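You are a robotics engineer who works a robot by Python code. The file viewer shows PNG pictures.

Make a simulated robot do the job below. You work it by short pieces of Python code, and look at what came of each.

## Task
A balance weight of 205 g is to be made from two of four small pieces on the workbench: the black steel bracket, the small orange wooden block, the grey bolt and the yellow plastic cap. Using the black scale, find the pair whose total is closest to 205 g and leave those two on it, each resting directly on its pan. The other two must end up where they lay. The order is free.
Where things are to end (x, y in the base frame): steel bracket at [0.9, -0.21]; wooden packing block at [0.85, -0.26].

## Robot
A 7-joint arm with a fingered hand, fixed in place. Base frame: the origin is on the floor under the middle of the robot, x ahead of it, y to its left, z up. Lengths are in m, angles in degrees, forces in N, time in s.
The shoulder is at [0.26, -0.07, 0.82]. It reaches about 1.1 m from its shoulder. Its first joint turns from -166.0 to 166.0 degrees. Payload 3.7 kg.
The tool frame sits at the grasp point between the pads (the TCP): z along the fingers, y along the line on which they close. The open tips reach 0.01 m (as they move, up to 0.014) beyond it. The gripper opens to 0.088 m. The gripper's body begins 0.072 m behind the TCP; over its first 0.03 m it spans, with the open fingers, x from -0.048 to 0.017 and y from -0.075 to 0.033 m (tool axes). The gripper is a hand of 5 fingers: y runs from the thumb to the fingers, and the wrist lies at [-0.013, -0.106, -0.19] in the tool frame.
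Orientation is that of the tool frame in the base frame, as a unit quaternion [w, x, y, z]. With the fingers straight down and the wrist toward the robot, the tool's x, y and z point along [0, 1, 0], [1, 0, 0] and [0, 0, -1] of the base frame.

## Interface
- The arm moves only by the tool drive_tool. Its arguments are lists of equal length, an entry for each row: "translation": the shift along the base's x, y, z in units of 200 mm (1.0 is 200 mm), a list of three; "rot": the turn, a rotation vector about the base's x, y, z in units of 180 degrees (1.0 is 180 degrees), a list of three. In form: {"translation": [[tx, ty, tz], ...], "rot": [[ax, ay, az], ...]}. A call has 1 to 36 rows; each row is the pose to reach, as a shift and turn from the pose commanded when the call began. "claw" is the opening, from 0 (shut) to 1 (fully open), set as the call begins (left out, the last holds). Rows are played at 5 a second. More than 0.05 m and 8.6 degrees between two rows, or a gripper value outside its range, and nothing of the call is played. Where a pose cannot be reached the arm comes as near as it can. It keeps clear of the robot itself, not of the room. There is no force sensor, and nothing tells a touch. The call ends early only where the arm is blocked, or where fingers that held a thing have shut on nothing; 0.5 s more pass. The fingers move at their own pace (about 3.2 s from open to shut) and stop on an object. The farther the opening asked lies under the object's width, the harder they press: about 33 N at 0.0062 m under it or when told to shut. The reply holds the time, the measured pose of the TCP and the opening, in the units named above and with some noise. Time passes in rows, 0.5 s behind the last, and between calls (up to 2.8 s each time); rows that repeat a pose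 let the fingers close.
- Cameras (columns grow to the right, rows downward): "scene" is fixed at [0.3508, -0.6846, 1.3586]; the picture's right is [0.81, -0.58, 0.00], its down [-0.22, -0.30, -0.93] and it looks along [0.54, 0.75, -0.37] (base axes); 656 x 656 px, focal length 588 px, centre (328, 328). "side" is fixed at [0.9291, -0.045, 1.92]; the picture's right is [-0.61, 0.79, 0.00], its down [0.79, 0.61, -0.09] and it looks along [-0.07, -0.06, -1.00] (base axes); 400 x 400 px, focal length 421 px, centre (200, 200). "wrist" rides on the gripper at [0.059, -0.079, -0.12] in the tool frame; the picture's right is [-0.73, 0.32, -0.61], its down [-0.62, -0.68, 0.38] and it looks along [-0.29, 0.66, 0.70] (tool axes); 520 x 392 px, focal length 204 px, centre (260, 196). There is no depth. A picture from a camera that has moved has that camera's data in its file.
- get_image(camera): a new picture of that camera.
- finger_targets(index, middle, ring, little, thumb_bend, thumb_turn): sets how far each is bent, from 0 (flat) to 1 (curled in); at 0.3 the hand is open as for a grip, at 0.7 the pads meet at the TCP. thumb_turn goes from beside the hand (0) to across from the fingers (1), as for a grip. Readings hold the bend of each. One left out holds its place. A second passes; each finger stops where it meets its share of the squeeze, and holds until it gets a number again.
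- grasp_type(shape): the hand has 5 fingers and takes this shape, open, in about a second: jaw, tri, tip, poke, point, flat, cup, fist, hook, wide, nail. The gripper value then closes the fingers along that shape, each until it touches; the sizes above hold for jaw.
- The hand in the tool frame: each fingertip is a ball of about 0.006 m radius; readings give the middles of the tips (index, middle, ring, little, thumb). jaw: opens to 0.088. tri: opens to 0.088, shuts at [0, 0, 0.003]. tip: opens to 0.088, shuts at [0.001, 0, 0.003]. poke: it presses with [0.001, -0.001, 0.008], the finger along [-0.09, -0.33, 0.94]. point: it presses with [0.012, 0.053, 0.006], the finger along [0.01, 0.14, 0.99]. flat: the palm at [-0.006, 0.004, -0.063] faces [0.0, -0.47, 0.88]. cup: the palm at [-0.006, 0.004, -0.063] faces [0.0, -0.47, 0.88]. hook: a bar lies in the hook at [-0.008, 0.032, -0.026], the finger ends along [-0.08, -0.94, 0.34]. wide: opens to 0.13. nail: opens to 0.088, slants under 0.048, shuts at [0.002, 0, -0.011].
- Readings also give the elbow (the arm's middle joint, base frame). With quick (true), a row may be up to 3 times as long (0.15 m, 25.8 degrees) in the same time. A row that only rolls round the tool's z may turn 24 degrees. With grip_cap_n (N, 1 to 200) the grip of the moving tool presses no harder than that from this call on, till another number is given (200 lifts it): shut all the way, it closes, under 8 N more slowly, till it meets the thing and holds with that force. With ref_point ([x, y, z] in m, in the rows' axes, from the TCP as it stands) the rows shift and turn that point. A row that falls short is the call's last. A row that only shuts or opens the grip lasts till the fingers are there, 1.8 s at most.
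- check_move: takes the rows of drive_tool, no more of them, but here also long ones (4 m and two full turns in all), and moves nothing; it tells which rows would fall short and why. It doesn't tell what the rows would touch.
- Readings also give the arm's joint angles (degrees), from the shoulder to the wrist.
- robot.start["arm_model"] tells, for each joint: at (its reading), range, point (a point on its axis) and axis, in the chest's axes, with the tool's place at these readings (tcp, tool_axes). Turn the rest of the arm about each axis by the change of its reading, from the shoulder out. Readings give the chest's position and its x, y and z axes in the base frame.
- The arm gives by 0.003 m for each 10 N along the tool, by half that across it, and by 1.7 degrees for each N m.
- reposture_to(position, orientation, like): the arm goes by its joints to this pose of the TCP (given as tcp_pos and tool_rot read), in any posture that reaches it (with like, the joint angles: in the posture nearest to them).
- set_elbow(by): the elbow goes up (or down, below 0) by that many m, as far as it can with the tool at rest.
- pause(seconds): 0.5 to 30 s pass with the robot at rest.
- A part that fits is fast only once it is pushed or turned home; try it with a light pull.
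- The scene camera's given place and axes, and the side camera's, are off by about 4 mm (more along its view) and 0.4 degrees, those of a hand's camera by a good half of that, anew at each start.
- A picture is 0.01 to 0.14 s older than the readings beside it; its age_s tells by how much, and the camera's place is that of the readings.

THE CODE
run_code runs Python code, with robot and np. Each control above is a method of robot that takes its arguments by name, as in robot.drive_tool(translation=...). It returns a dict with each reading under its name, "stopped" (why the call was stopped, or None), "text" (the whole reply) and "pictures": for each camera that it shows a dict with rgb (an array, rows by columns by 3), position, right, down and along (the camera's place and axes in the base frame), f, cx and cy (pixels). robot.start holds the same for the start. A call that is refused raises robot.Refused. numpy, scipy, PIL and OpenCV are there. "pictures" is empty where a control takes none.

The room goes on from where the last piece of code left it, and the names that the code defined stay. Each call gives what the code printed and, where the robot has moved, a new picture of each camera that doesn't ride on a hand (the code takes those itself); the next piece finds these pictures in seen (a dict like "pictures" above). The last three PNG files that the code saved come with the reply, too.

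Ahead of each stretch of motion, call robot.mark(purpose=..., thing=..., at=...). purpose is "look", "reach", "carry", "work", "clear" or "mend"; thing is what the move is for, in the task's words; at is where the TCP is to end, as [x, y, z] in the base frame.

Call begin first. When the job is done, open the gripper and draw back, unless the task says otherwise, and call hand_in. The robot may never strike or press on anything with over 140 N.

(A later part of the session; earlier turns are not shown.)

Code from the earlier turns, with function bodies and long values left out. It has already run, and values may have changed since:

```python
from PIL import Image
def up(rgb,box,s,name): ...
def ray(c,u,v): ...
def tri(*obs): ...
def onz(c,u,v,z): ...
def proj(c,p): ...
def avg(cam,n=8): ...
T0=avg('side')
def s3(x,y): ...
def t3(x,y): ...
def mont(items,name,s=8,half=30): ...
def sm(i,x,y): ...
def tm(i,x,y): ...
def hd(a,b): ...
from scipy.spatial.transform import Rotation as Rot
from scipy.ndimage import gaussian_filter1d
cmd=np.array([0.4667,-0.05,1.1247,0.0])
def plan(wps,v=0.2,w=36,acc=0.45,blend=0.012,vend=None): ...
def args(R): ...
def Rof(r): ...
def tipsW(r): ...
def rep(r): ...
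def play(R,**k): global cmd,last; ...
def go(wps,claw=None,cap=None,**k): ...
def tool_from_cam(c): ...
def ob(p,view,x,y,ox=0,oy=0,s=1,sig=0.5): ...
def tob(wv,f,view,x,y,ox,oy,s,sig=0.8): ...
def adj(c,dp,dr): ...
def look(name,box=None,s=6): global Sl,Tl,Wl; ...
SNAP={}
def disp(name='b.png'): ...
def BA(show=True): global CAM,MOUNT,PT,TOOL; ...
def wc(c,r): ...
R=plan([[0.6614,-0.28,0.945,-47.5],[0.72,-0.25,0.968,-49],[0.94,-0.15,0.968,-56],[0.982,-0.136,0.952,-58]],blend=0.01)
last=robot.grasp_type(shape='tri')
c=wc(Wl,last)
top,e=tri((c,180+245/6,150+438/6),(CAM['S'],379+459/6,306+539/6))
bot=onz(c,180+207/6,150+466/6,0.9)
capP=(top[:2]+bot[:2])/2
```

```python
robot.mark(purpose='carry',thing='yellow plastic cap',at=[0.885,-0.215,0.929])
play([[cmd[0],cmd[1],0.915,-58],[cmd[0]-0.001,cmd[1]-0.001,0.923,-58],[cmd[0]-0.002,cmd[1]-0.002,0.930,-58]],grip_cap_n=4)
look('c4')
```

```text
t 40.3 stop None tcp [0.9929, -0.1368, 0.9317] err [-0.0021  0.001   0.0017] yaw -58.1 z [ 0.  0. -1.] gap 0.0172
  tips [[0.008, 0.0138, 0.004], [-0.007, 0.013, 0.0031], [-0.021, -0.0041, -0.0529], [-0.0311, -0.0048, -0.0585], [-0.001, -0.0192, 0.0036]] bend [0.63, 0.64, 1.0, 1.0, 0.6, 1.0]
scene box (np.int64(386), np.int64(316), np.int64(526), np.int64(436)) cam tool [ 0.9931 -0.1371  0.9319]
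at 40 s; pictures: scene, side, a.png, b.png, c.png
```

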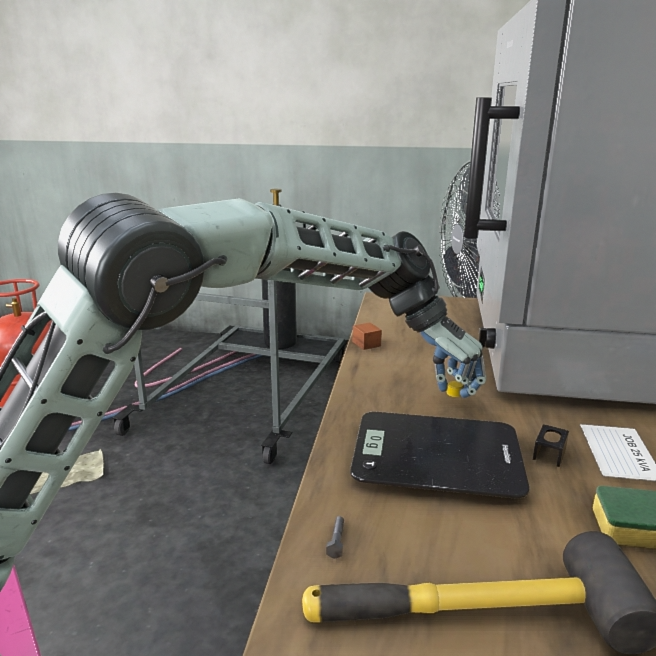

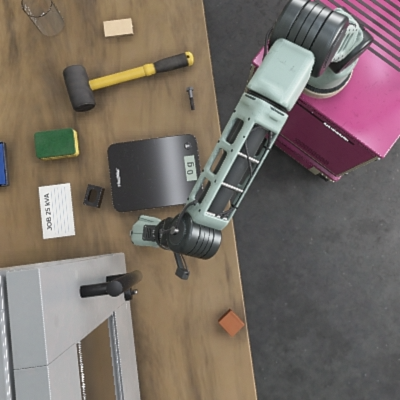

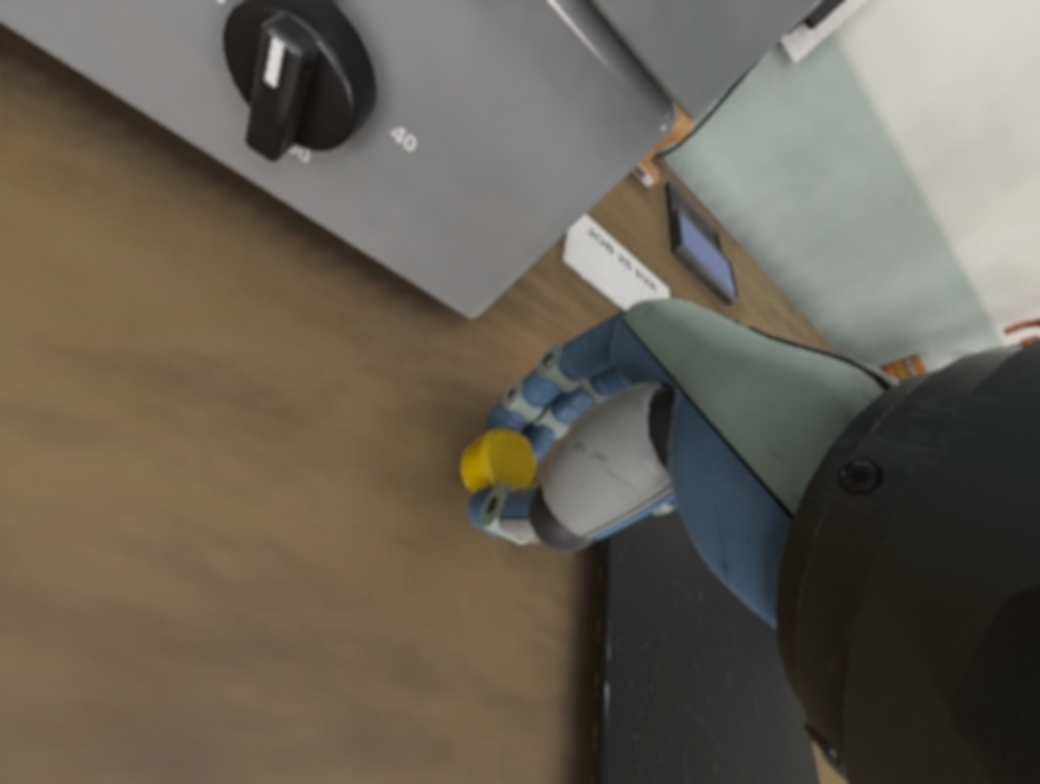

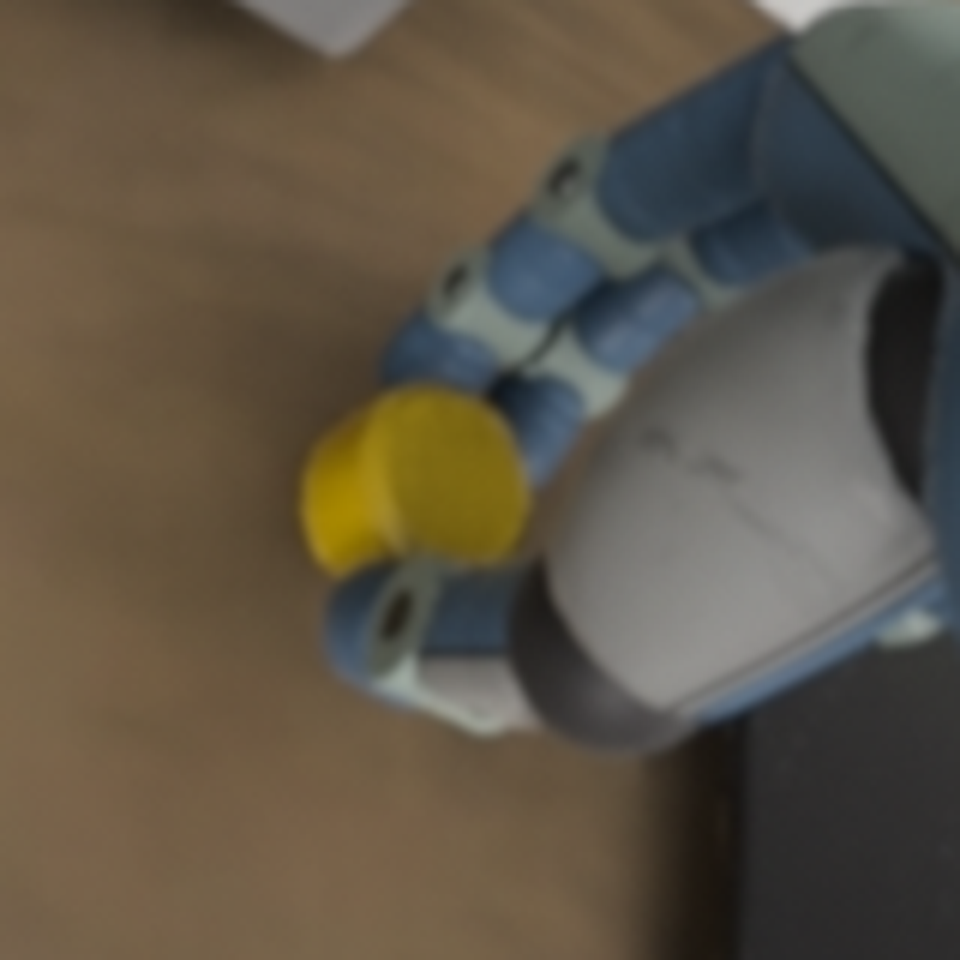

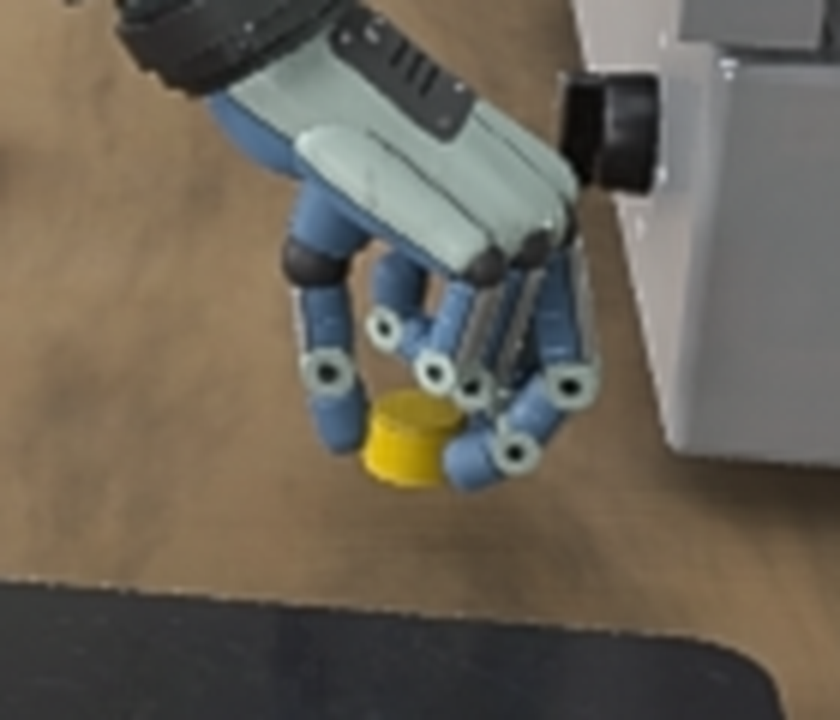

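```python
robot.mark(purpose='carry',thing='yellow plastic cap',at=[0.885,-0.22,0.929])
go([[0.983,-0.147,0.95,-58],[0.888,-0.218,0.952,-58],[0.885,-0.22,0.9282,-58]],v=0.15,acc=0.3,vend=0.1,blend=0.008)
if last['finger_gap']>0.012 and not last['stopped'] and last['tcp_pos'][2]<0.9315:
    robot.mark(purpose='work',thing='yellow plastic cap on the scale',at=[0.885,-0.22,0.929])
    play([cmd.copy()],claw=0.42)
    last=robot.pause(seconds=1.2)
look('c5');disp()
```

```text
t 42.8 stop None tcp [0.8838, -0.2208, 0.9292] err [-0.0012 -0.0008  0.001 ] yaw -58.1 z [ 0.  0. -1.] gap 0.0157
  tips [[0.008, 0.0138, 0.004], [-0.0067, 0.0124, 0.0031], [-0.021, -0.0041, -0.0529], [-0.0309, -0.0048, -0.0568], [-0.001, -0.0192, 0.0036]] bend [0.63, 0.64, 1.0, 1.0, 0.6, 1.0]
t 44.2 stop None tcp [0.8847, -0.221, 0.9287] err [-0.0003 -0.001   0.0005] yaw -58.1 z [-0.0025  0.0014 -1.    ] gap 0.0364
  tips [[0.0071, 0.0243, 0.0032], [-0.0069, 0.024, 0.0028], [-0.0213, -0.0059, -0.0473], [-0.0305, -0.006, -0.0542], [0.0008, -0.0244, 0.0032]] bend [0.53, 0.53, 0.95, 0.98, 0.54, 1.0]
scene box (np.int64(377), np.int64(363), np.int64(517), np.int64(483)) cam tool [ 0.8837 -0.2185  0.9293]
at 45 s; pictures: scene, side, a.png, c.png, b.png
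```

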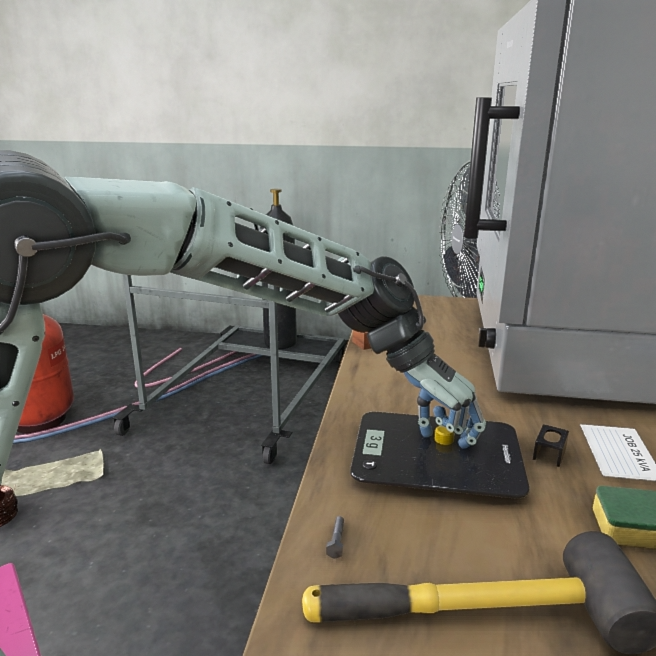

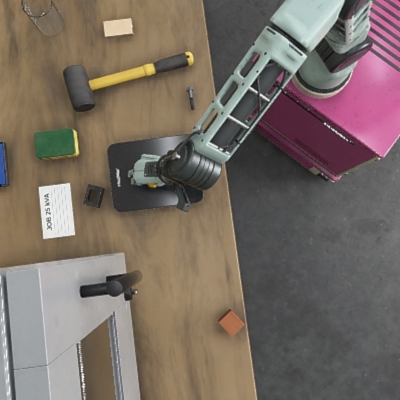

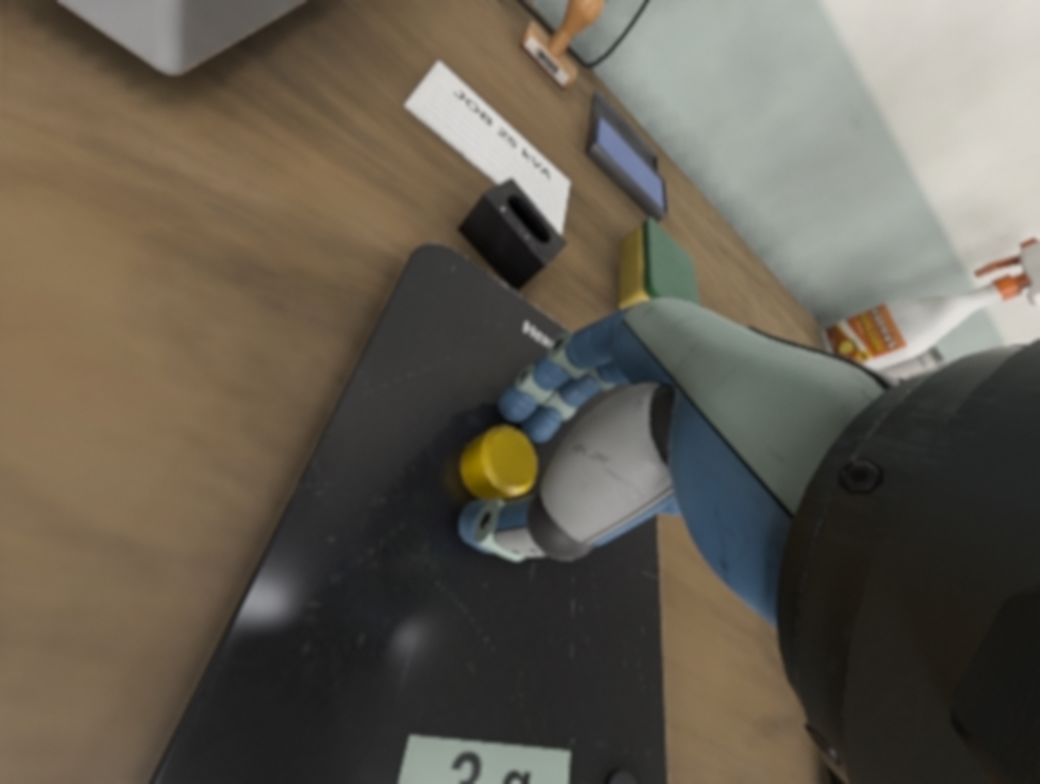

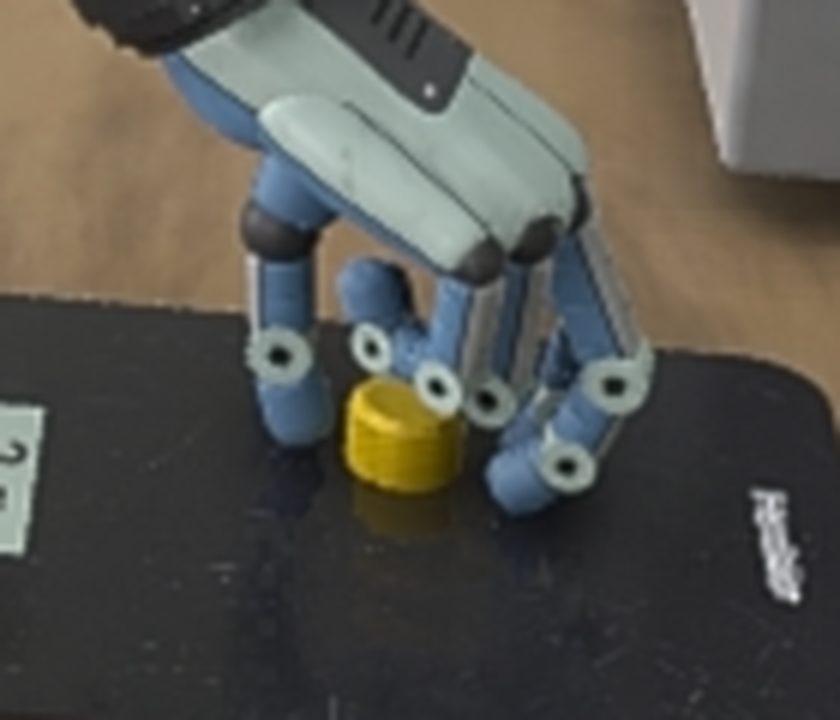

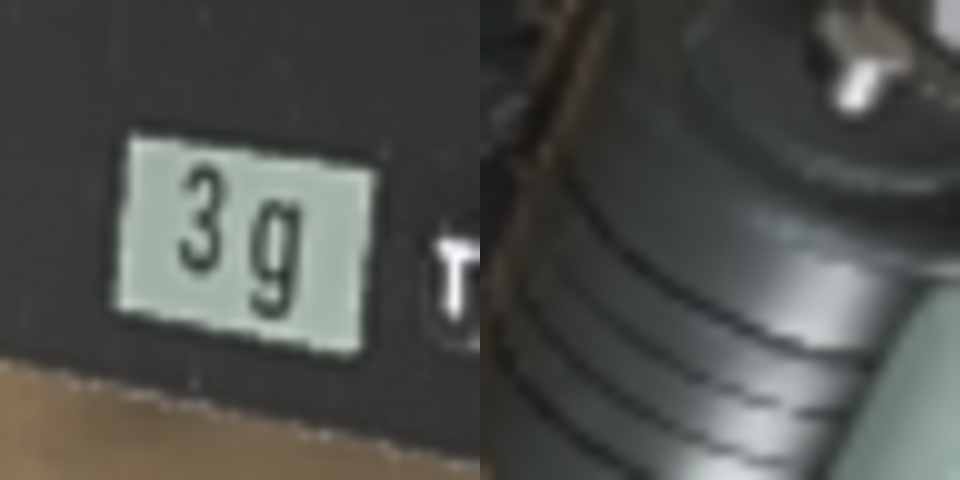

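```python
robot.mark(purpose='reach',thing='yellow plastic cap',at=[0.885,-0.22,0.929])
play([cmd.copy()],claw=0,grip_cap_n=4)
if 0.014<last['finger_gap']<0.024:
    robot.mark(purpose='carry',thing='yellow plastic cap',at=[0.997,-0.137,0.912])
    go([[0.886,-0.219,0.952,-58],[0.993,-0.141,0.949,-58],[0.9985,-0.1372,0.911,-58]],v=0.15,acc=0.15,vend=0.1,blend=0.008)
    if last['finger_gap']>0.012 and not last['stopped'] and last['tcp_pos'][2]<0.9145:
        robot.mark(purpose='clear',thing='yellow plastic cap',at=[0.99,-0.14,0.95])
        play([cmd.copy()],claw=0.42)
look('c6')
```

```text
t 46.9 stop None tcp [0.8846, -0.221, 0.9287] err [-0.0004 -0.001   0.0005] yaw -58.1 z [ 0.  0. -1.] gap 0.0183
  tips [[0.0074, 0.016, 0.0039], [-0.0083, 0.0135, 0.0041], [-0.0203, -0.0059, -0.0493], [-0.03, -0.0075, -0.0545], [0.0003, -0.0166, 0.0034]] bend [0.6, 0.62, 0.97, 0.98, 0.61, 1.0]
t 49.8 stop None tcp [0.9975, -0.1365, 0.9121] err [-0.001   0.0007  0.0011] yaw -58.1 z [-0.0025  0.0014 -1.    ] gap 0.0163
  tips [[0.0068, 0.0164, 0.0037], [-0.0074, 0.0145, 0.0032], [-0.0216, -0.005, -0.052], [-0.0298, -0.006, -0.0561], [0.0003, -0.0166, 0.0034]] bend [0.6, 0.63, 0.99, 1.0, 0.62, 1.0]
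t 51.5 stop None tcp [0.9974, -0.1366, 0.9126] err [-0.0011  0.0006  0.0016] yaw -58.1 z [ 0.  0. -1.] gap 0.0348
  tips [[0.0073, 0.025, 0.0047], [-0.0078, 0.0243, 0.0029], [-0.021, -0.0044, -0.0473], [-0.0319, -0.0061, -0.0531], [0.0001, -0.0248, 0.003]] bend [0.52, 0.53, 0.95, 0.97, 0.55, 1.0]
scene box (np.int64(387), np.int64(326), np.int64(527), np.int64(446)) cam tool [ 0.9967 -0.1366  0.9129]
at 52 s; pictures: scene, side, a.png, b.png, c.png
```

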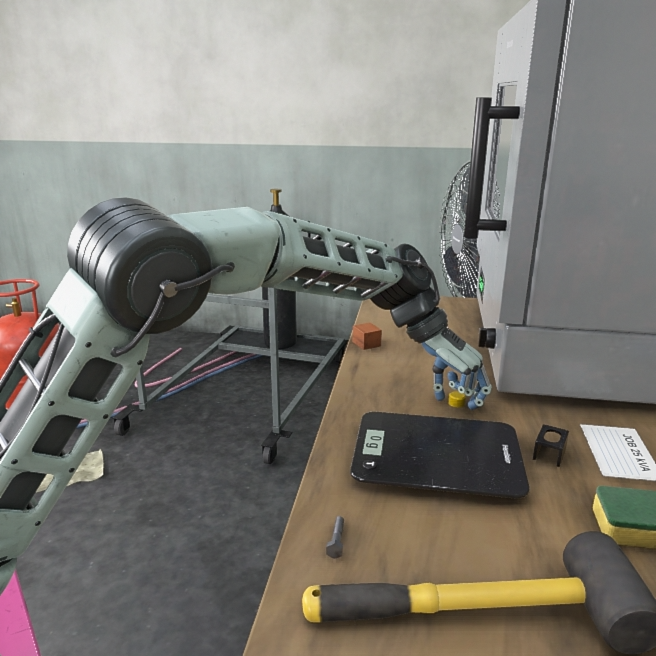

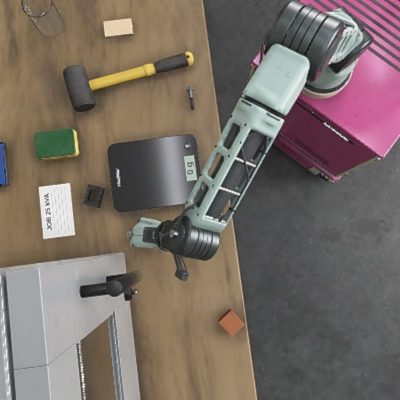

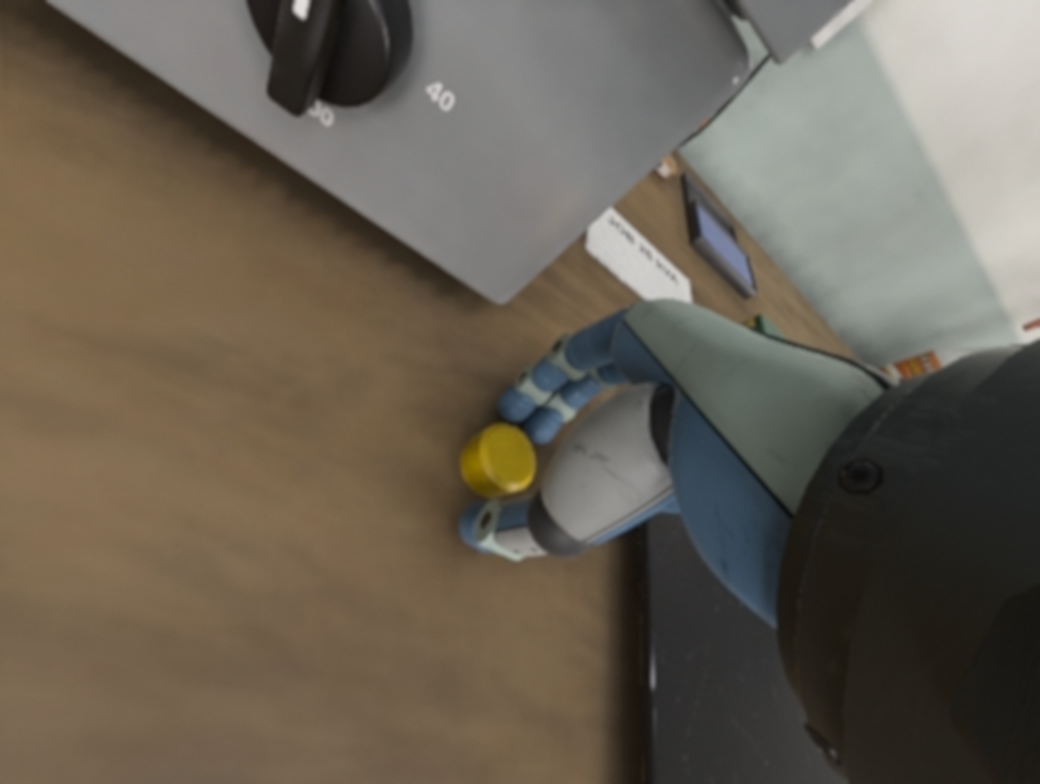

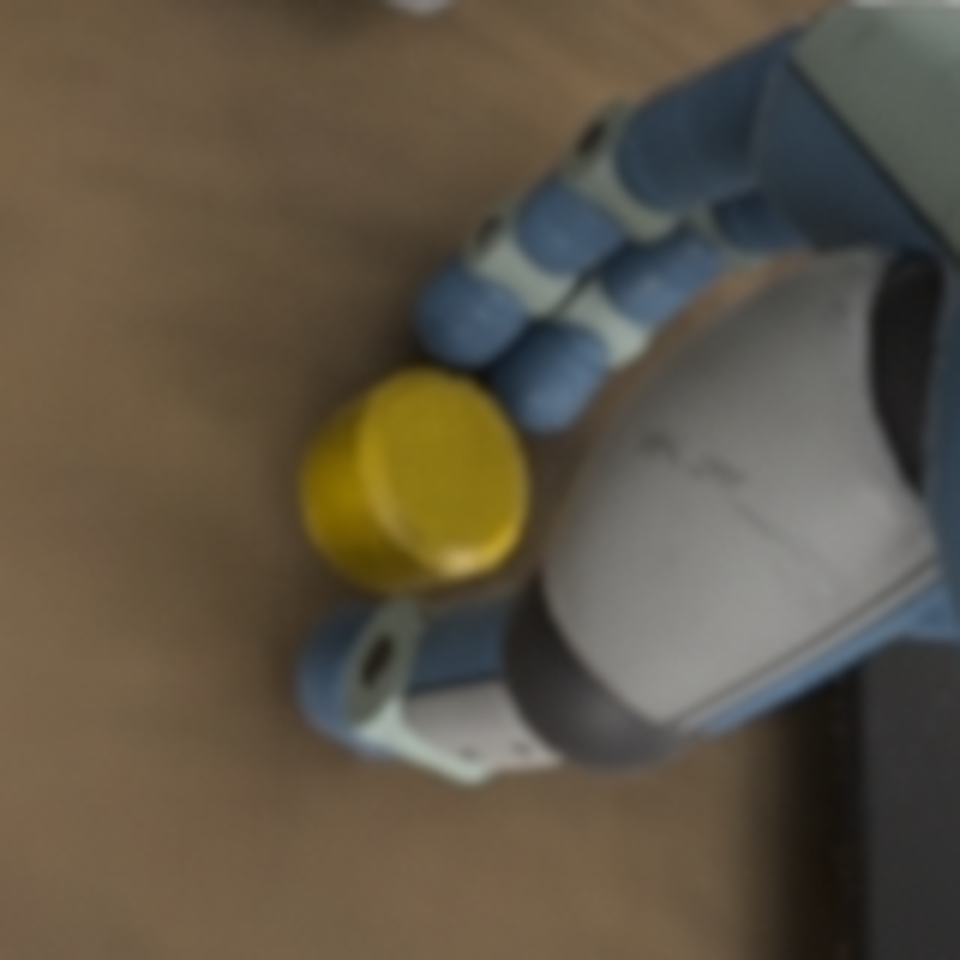

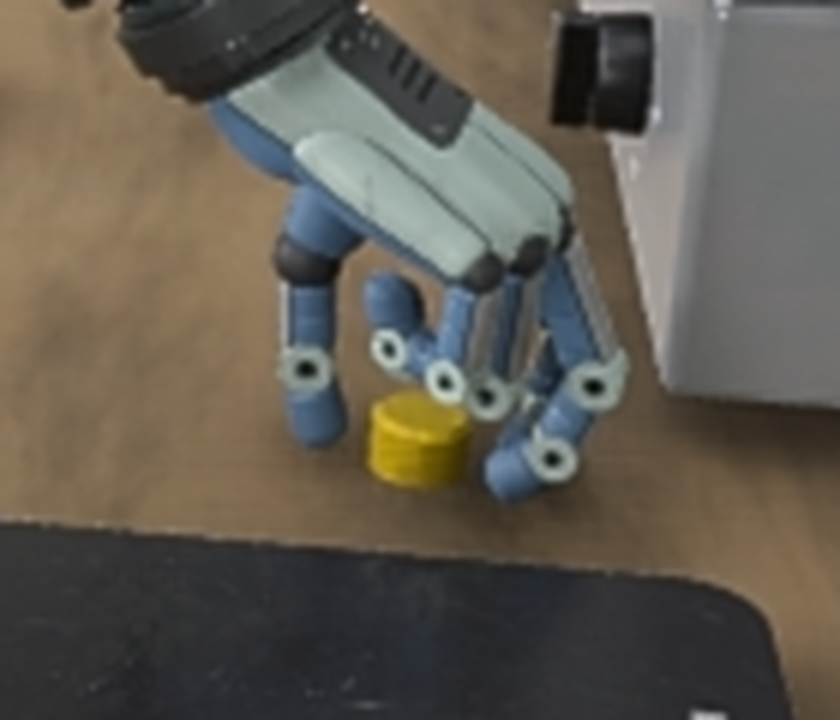

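```python
from PIL import ImageDraw
im=Image.fromarray(Tl['rgb'].astype(np.uint8)).crop((110,200,230,310)).resize((960,880),Image.BICUBIC);d=ImageDraw.Draw(im)
for rr,col in((0.002,'red'),(0.02,'lime'),(0.03,'cyan'),(0.04,'yellow')):
    pts=[tuple((proj(CAM['T'],Wl['position']+[rr*np.cos(a),rr*np.sin(a),0.01])-(110,200))*8) for a in np.linspace(0,2*np.pi,40)]
    d.line(pts,fill=col)
d.line([tuple((proj(CAM['T'],[1.058,-0.168,z])-(110,200))*8) for z in(0.917,1.3)],fill='red')
im.save('a.png')
print(tri((wc(Wl,last),499/2,304/2),(CAM['S'],498.5,391)))
c5=wc(SNAP['c5'][0],SNAP['c5'][3])
for k,p in {'brD':(484,193),'brC':(512,179),'brB':(566,241),'brA':(546,263)}.items():print(k,onz(c5,p[0]/2,p[1]/2,0.9285),PT[k])
```

```text
(array([ 1.0601, -0.1665,  0.9156]), [np.float64(0.00019277503587620805), np.float64(0.0001927750358761626)])
brD [ 1.0118 -0.2806  0.9285] [ 1.0118 -0.2823  0.9292]
brC [ 1.0245 -0.3103  0.9285] [ 1.0262 -0.3133  0.9281]
brB [ 0.9832 -0.331   0.9285] [ 0.9823 -0.3326  0.9276]
brA [ 0.9689 -0.3013  0.9285] [ 0.9678 -0.3018  0.9286]
at 52 s; pictures: a.png
```

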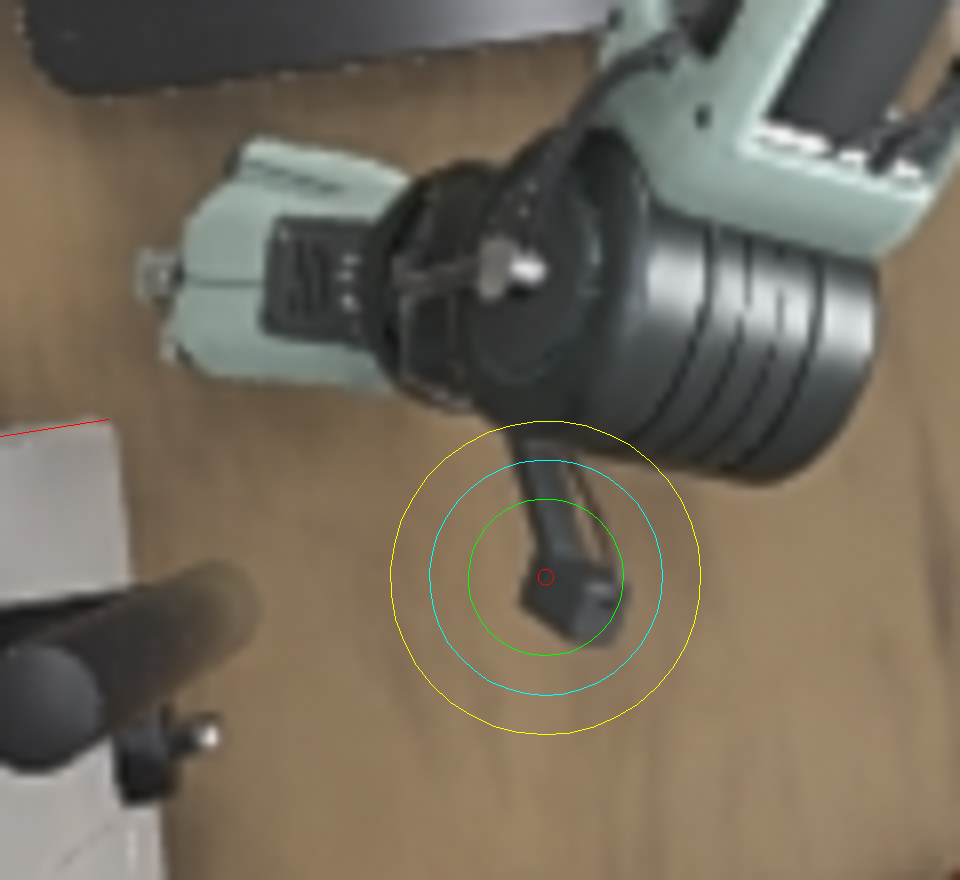

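```python
robot.mark(purpose='reach',thing='black steel bracket',at=[0.997,-0.307,0.921])
go([[0.997,-0.138,0.95,-58],[0.972,-0.2,0.968,-61],[0.98,-0.285,0.968,-65],[0.998,-0.308,0.953,-66]],v=0.17,acc=0.3,vend=0.2,blend=0.01,claw=0.56)
look('b1')
```

```text
t 54.2 stop None tcp [0.9965, -0.3075, 0.9554] err [-0.0015  0.0005  0.0024] yaw -65.8 z [-0.0004  0.002  -1.    ] gap 0.0505
  tips [[0.0071, 0.0303, 0.0033], [-0.0083, 0.0298, 0.0033], [-0.0209, -0.0059, -0.0469], [-0.0304, -0.0071, -0.0524], [-0.0001, -0.0309, 0.003]] bend [0.47, 0.48, 0.95, 0.96, 0.46, 1.0]
scene box (np.int64(485), np.int64(348), np.int64(625), np.int64(468)) cam tool [ 0.9946 -0.3073  0.9557]
at 54 s; pictures: scene, side, a.png, b.png, c.png
```

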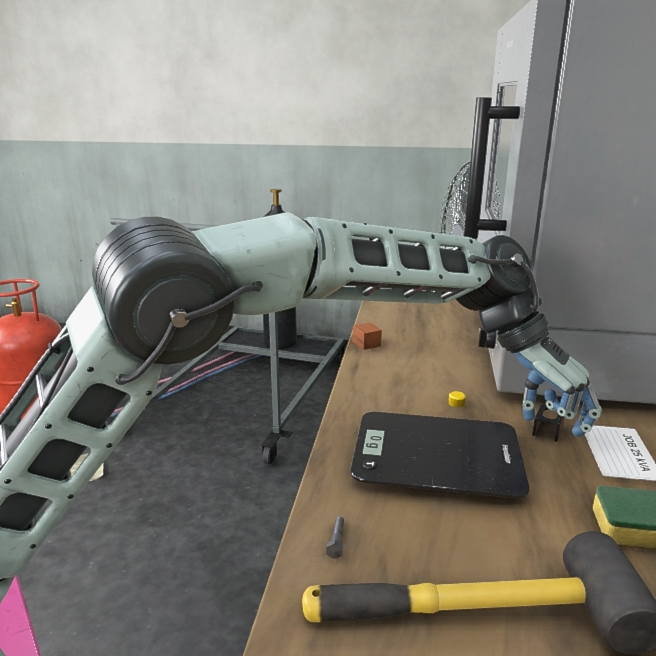

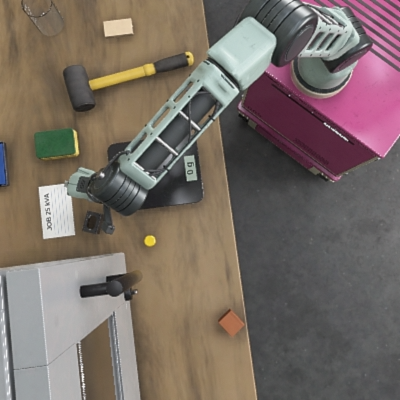

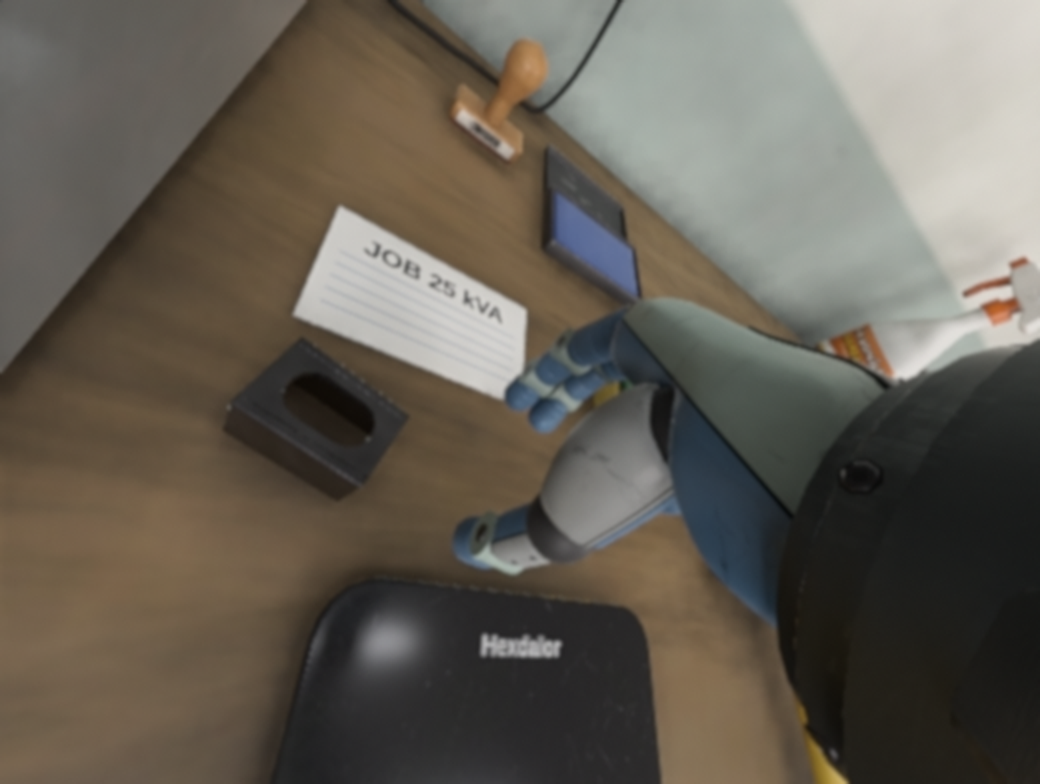

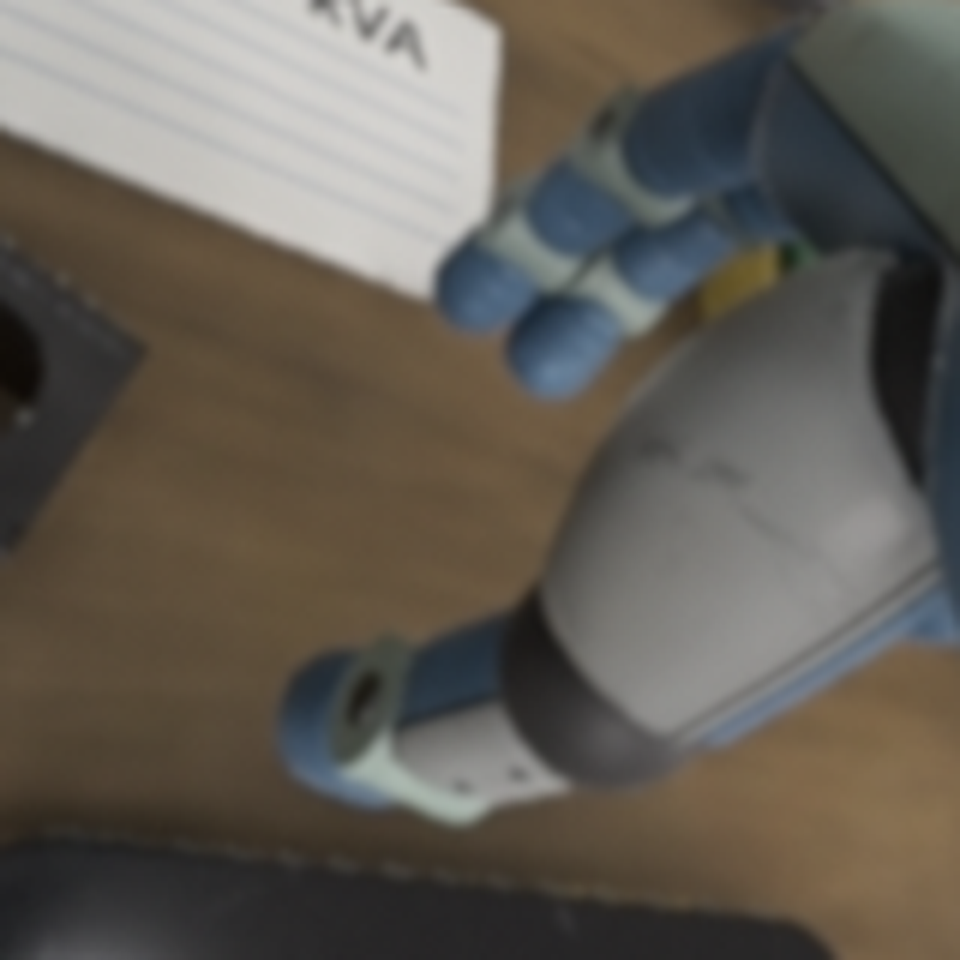

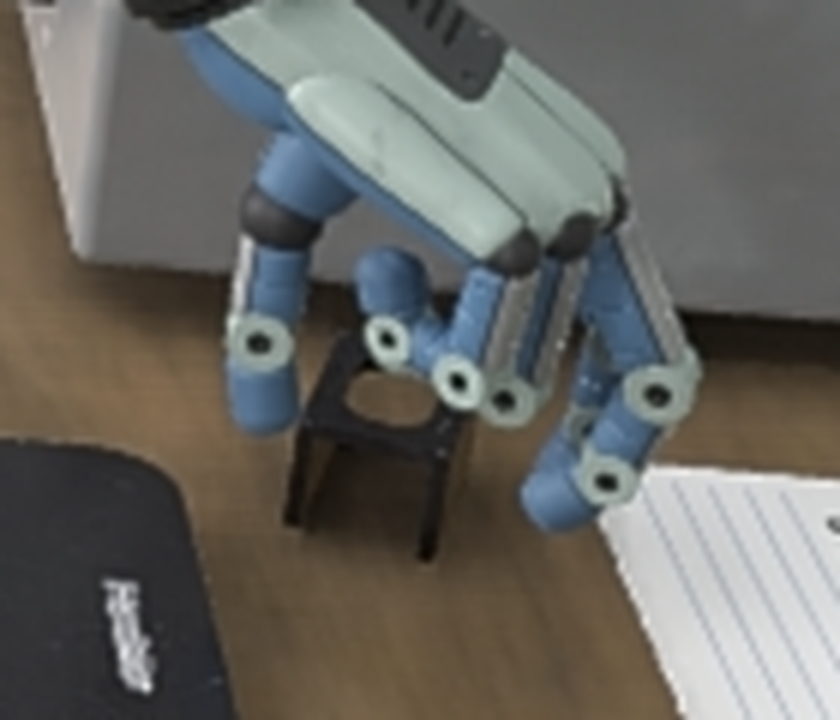

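```python
c=wc(Wl,last)
B={k:onz(c,p[0]/2,p[1]/2,0.9285) for k,p in {'D':(226,405),'C':(302,338),'B':(410,417),'A':(361,487)}.items()}
print(B)
for k,p in {'p1':(292,315),'p3':(340,205),'p4':(528,309)}.items():print(k,onz(c,p[0]/2,p[1]/2,0.9005),PT[k])
print('feet',onz(CAM['S'],485+283/6,348+524/6,0.9),onz(CAM['S'],485+433/6,348+562/6,0.9))
print('A',tri((c,361/2,487/2),(CAM['S'],485+301/6,348+424/6)))
ctr=np.mean(list(B.values()),0);dv=B['D']-B['A']+B['C']-B['B'];print(ctr,np.degrees(np.arctan2(dv[1],dv[0])))
print('oven side',onz(c,0,374/2,0.916),onz(c,306/2,0,0.916))
look('b2')
M=Image.new('RGB',(1200,750))
for i,t in enumerate((T0,Tl)):M.paste(Image.fromarray(t['rgb'].astype(np.uint8)).crop((20,50,260,350)).resize((600,750),Image.BICUBIC),(600*i,0))
M.save('b.png')
up(Tl['rgb'],(20,150,170,320),6,'c.png')
```

```text
{'D': array([ 1.061 , -0.2433,  0.9285]), 'C': array([ 1.0752, -0.2755,  0.9285]), 'B': array([ 1.0306, -0.2962,  0.9285]), 'A': array([ 1.0168, -0.2651,  0.9285])}
p1 [ 1.0981 -0.2898  0.9005] [ 1.0985 -0.2883  0.9006]
p3 [ 1.1525 -0.3448  0.9005] [ 1.1524 -0.342   0.9012]
p4 [ 1.0619 -0.4362  0.9005] [ 1.0636 -0.4334  0.9011]
feet [ 1.0162 -0.265   0.9   ] [ 1.0311 -0.2959  0.9   ]
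A (array([ 1.0168, -0.2654,  0.9277]), [np.float64(9.308708910620115e-05), np.float64(9.308708910621454e-05)])
[ 1.0459 -0.2701  0.9285] 25.619266786132982
oven side [ 1.0938 -0.2052  0.916 ] [ 1.281  -0.3922  0.916 ]
scene box (np.int64(485), np.int64(348), np.int64(625), np.int64(468)) cam tool [ 0.9946 -0.3073  0.9557]
at 54 s; pictures: a.png, b.png, c.png
```

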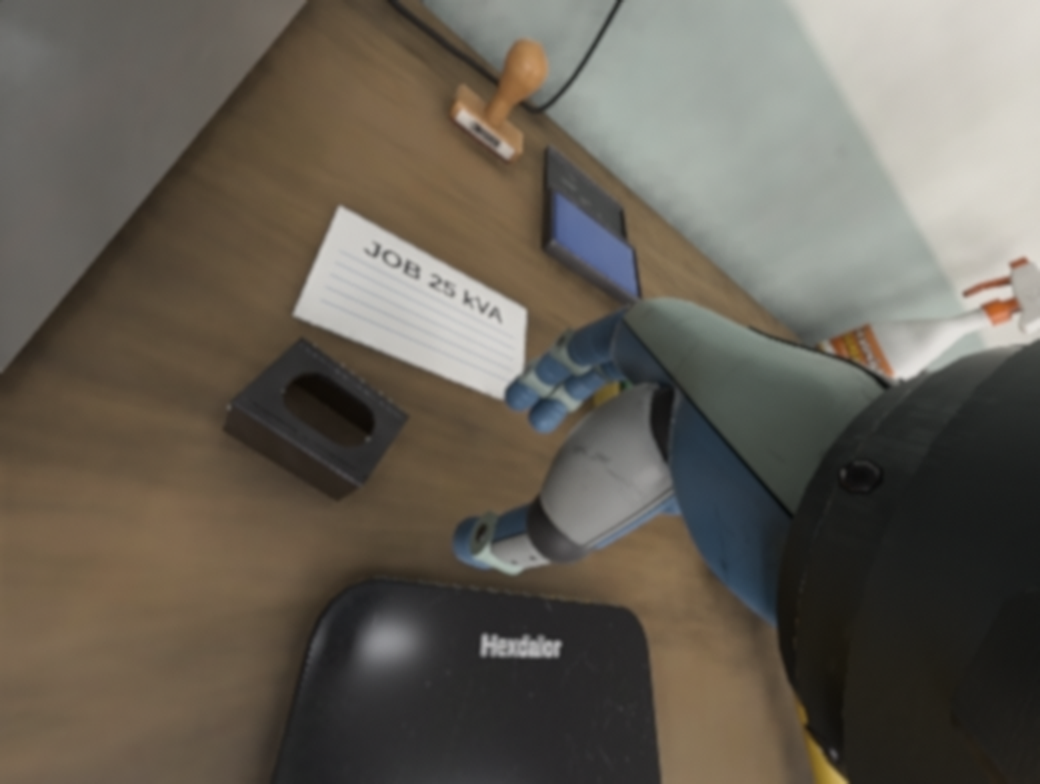

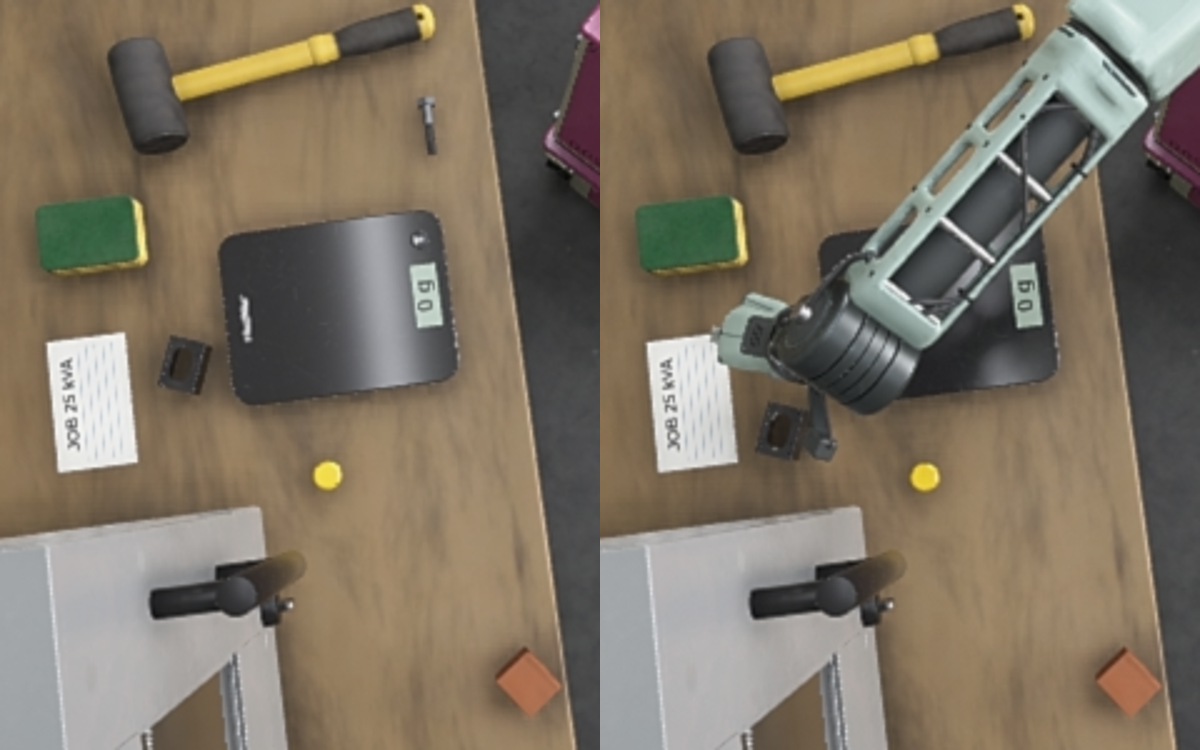

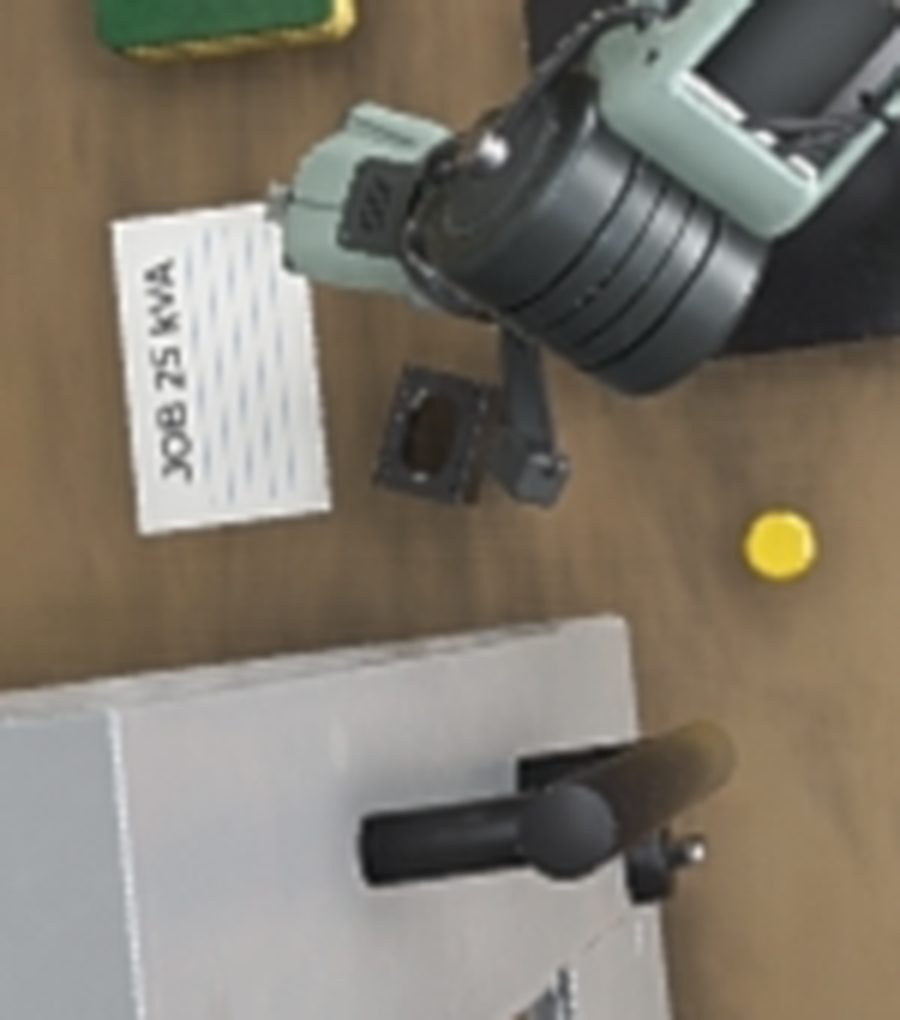

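```python
Rb=np.array([[0,1,0],[1,0,0],[0,0,-1.]]).T
def Rc(p):return Rot.from_euler('z',p[3],degrees=True).as_matrix()@Rb@Rot.from_euler('y',p[4],degrees=True).as_matrix()
cmd=np.r_[cmd[:4],0.0]
def plan(wps,v=0.2,w=36,acc=0.45,blend=0.012,vend=None):
    pts=np.array([cmd]+[np.array(p,float) for p in wps])
    seg=[max(np.linalg.norm(b[:3]-a[:3]),np.linalg.norm(b[3:]-a[3:])/w*v,1e-6) for a,b in zip(pts[:-1],pts[1:])]
    s=np.r_[0,np.cumsum(seg)];L=s[-1];N=1000
    ss=np.linspace(0,L,N);D=np.stack([np.interp(ss,s,pts[:,k]) for k in range(5)],1)
    if len(wps)>1:
        E=np.r_[2*D[0]-D[:0:-1],D,2*D[-1]-D[-2::-1]]
        D=gaussian_filter1d(E,blend/L*N,axis=0)[N-1:2*N-1]
    m=(ss[1:]+ss[:-1])/2
    vel=np.minimum(v,np.minimum(np.sqrt(2*acc*m),np.sqrt(2*(vend or acc)*(L-m))))
    t=np.r_[0,np.cumsum(np.diff(ss)/vel)]
    n=max(1,int(np.ceil(t[-1]/0.2)))
    tt=np.linspace(0,t[-1],n+1)[1:]
    R=np.stack([np.interp(tt,t,D[:,k]) for k in range(5)],1);R[-1]=pts[-1]
    return R
def args(R):
    R=np.array(R,float)
    return dict(translation=((R[:,:3]-cmd[:3])/0.2).tolist(),rot=[(Rot.from_matrix(Rc(p)@Rc(cmd).T).as_rotvec()/np.pi).tolist() for p in R])
Rt=Rof(last);pt=np.array(last['tcp_pos']);KN={}
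for n,(x,y),xx in[('ringPIP',(503,399),-0.029),('litPIP',(458,381),-0.042),('litDIP',(387,339),-0.039)]:
    o,d=ray(CAM['S'],485+x/6,348+y/6);o=Rt.T@(o-pt);d=Rt.T@d;KN[n]=o+d*(xx-o[0])/d[0]+[0.006,0,0];print(n,KN[n])
SPH={'cam':([0.066,-0.087,-0.128],0.018),'camarm':([0.035,-0.075,-0.13],0.01),'wrist':([-0.013,-0.106,-0.19],0.075),'palm':([0.01,0.025,-0.075],0.012),'idx':([0.01,0.04,-0.03],0.01)}
def oven_d(p):
    a=(p[0]+p[1]-0.889)/2**.5;b=(p[0]-p[1]-1.224)/2**.5
    d=np.hypot(min(a,0),min(b,0))
    h=np.linalg.norm([p[0]-1.044,p[1]+0.093,p[2]-np.clip(p[2],1.15,1.36)])-0.014
    return min(d,h)
def clear(R):return {k:round(min(oven_d(np.array(p[:3])+Rc(p)@c) for p in R)-r,3) for k,(c,r) in SPH.items()}
for ph in(0,15,20,24,28):
    g=np.array([1.042,-0.272,0.921,-64,ph])
    print(ph,clear([g]),{k:np.round(g[:3]+Rc(g)@v,3).tolist() for k,v in KN.items()})
R=plan([[1.015,-0.294,0.956,-65,15],[1.0435,-0.272,0.948,-64,24]],v=0.08,acc=0.2,blend=0.006)
print(len(R),clear(R));print(robot.check_move(**args(np.r_[R,[[1.0435,-0.272,0.92,-64,24],[1.03,-0.275,0.96,-64,24],[0.9,-0.21,0.938,-48,24]]]))['text'])
```

```text
ringPIP [-0.023   0.0178 -0.0264]
litPIP [-0.036   0.0098 -0.0349]
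litDIP [-0.033  -0.0055 -0.039 ]
0 {'cam': np.float64(-0.018), 'camarm': np.float64(0.017), 'wrist': np.float64(-0.001), 'palm': np.float64(0.071), 'idx': np.float64(0.078)} {'ringPIP': [1.029, -0.298, 0.947], 'litPIP': [1.014, -0.297, 0.956], 'litDIP': [1.01, -0.282, 0.96]}
15 {'cam': np.float64(0.01), 'camarm': np.float64(0.05), 'wrist': np.float64(0.047), 'palm': np.float64(0.09), 'idx': np.float64(0.085)} {'ringPIP': [1.024, -0.301, 0.941], 'litPIP': [1.007, -0.3, 0.945], 'litDIP': [1.002, -0.285, 0.95]}
20 {'cam': np.float64(0.023), 'camarm': np.float64(0.062), 'wrist': np.float64(0.062), 'palm': np.float64(0.096), 'idx': np.float64(0.088)} {'ringPIP': [1.022, -0.301, 0.938], 'litPIP': [1.005, -0.301, 0.941], 'litDIP': [1.0, -0.286, 0.946]}
24 {'cam': np.float64(0.033), 'camarm': np.float64(0.071), 'wrist': np.float64(0.074), 'palm': np.float64(0.1), 'idx': np.float64(0.09)} {'ringPIP': [1.021, -0.302, 0.936], 'litPIP': [1.004, -0.301, 0.938], 'litDIP': [0.998, -0.287, 0.943]}
28 {'cam': np.float64(0.043), 'camarm': np.float64(0.08), 'wrist': np.float64(0.086), 'palm': np.float64(0.105), 'idx': np.float64(0.092)} {'ringPIP': [1.02, -0.302, 0.933], 'litPIP': [1.003, -0.302, 0.935], 'litDIP': [0.997, -0.288, 0.94]}
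7 {'cam': np.float64(0.031), 'camarm': np.float64(0.07), 'wrist': np.float64(0.052), 'palm': np.float64(0.099), 'idx': np.float64(0.089)}
every row is in reach
fingertips at the last pose, as now bent (base frame): [[0.925, -0.226, 0.938], [0.914, -0.236, 0.933], [0.866, -0.231, 0.973], [0.858, -0.237, 0.974], [0.879, -0.186, 0.936]]
at 54 s; pictures: scene, side
```

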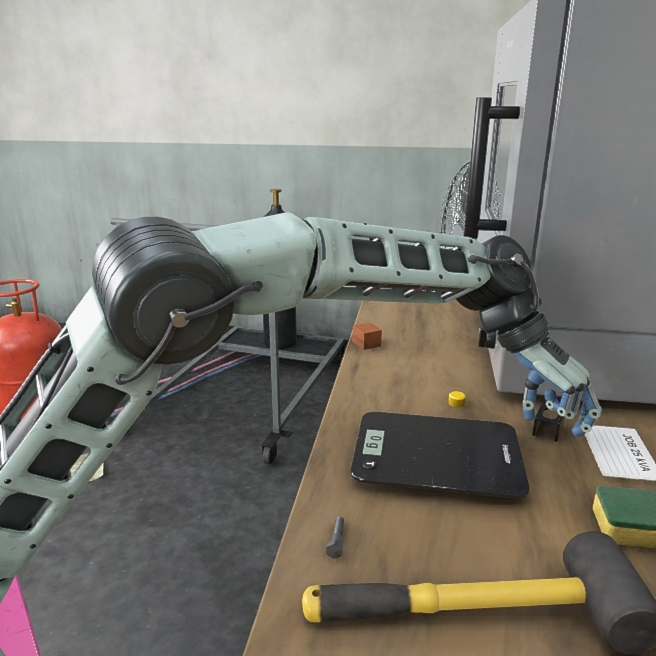

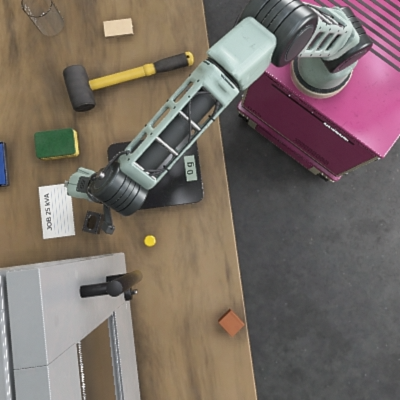

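```python
robot.mark(purpose='reach',thing='black steel bracket',at=[1.045,-0.2705,0.922])
R=plan([[1.015,-0.294,0.956,-65,14],[1.046,-0.271,0.946,-64.5,22]],v=0.08,acc=0.2,blend=0.006);print(clear(R))
play(R,claw=0.6)
look('b3')
print(tipsW(last))
```

```text
{'cam': np.float64(0.023), 'camarm': np.float64(0.062), 'wrist': np.float64(0.052), 'palm': np.float64(0.095), 'idx': np.float64(0.086)}
t 55.8 stop None tcp [1.0441, -0.2706, 0.9456] err [-0.0019  0.0004 -0.0004] yaw -64.5 z [ 0.3373  0.1647 -0.9269] gap 0.0558
  tips [[0.0068, 0.0313, 0.0027], [-0.009, 0.0325, 0.0021], [-0.0209, -0.0059, -0.0469], [-0.0304, -0.0071, -0.0524], [0.0001, -0.0333, 0.0031]] bend [0.46, 0.46, 0.95, 0.96, 0.44, 1.0]
scene box (np.int64(481), np.int64(333), np.int64(621), np.int64(453)) cam tool [ 1.0437 -0.2701  0.9478]
[[ 1.0642 -0.2957  0.9455]
 [ 1.0513 -0.3032  0.9401]
 [ 1.0082 -0.2813  0.9812]
 [ 0.9979 -0.2849  0.9828]
 [ 1.0309 -0.24    0.9429]]
at 56 s; pictures: scene, side, a.png, b.png, c.png
```

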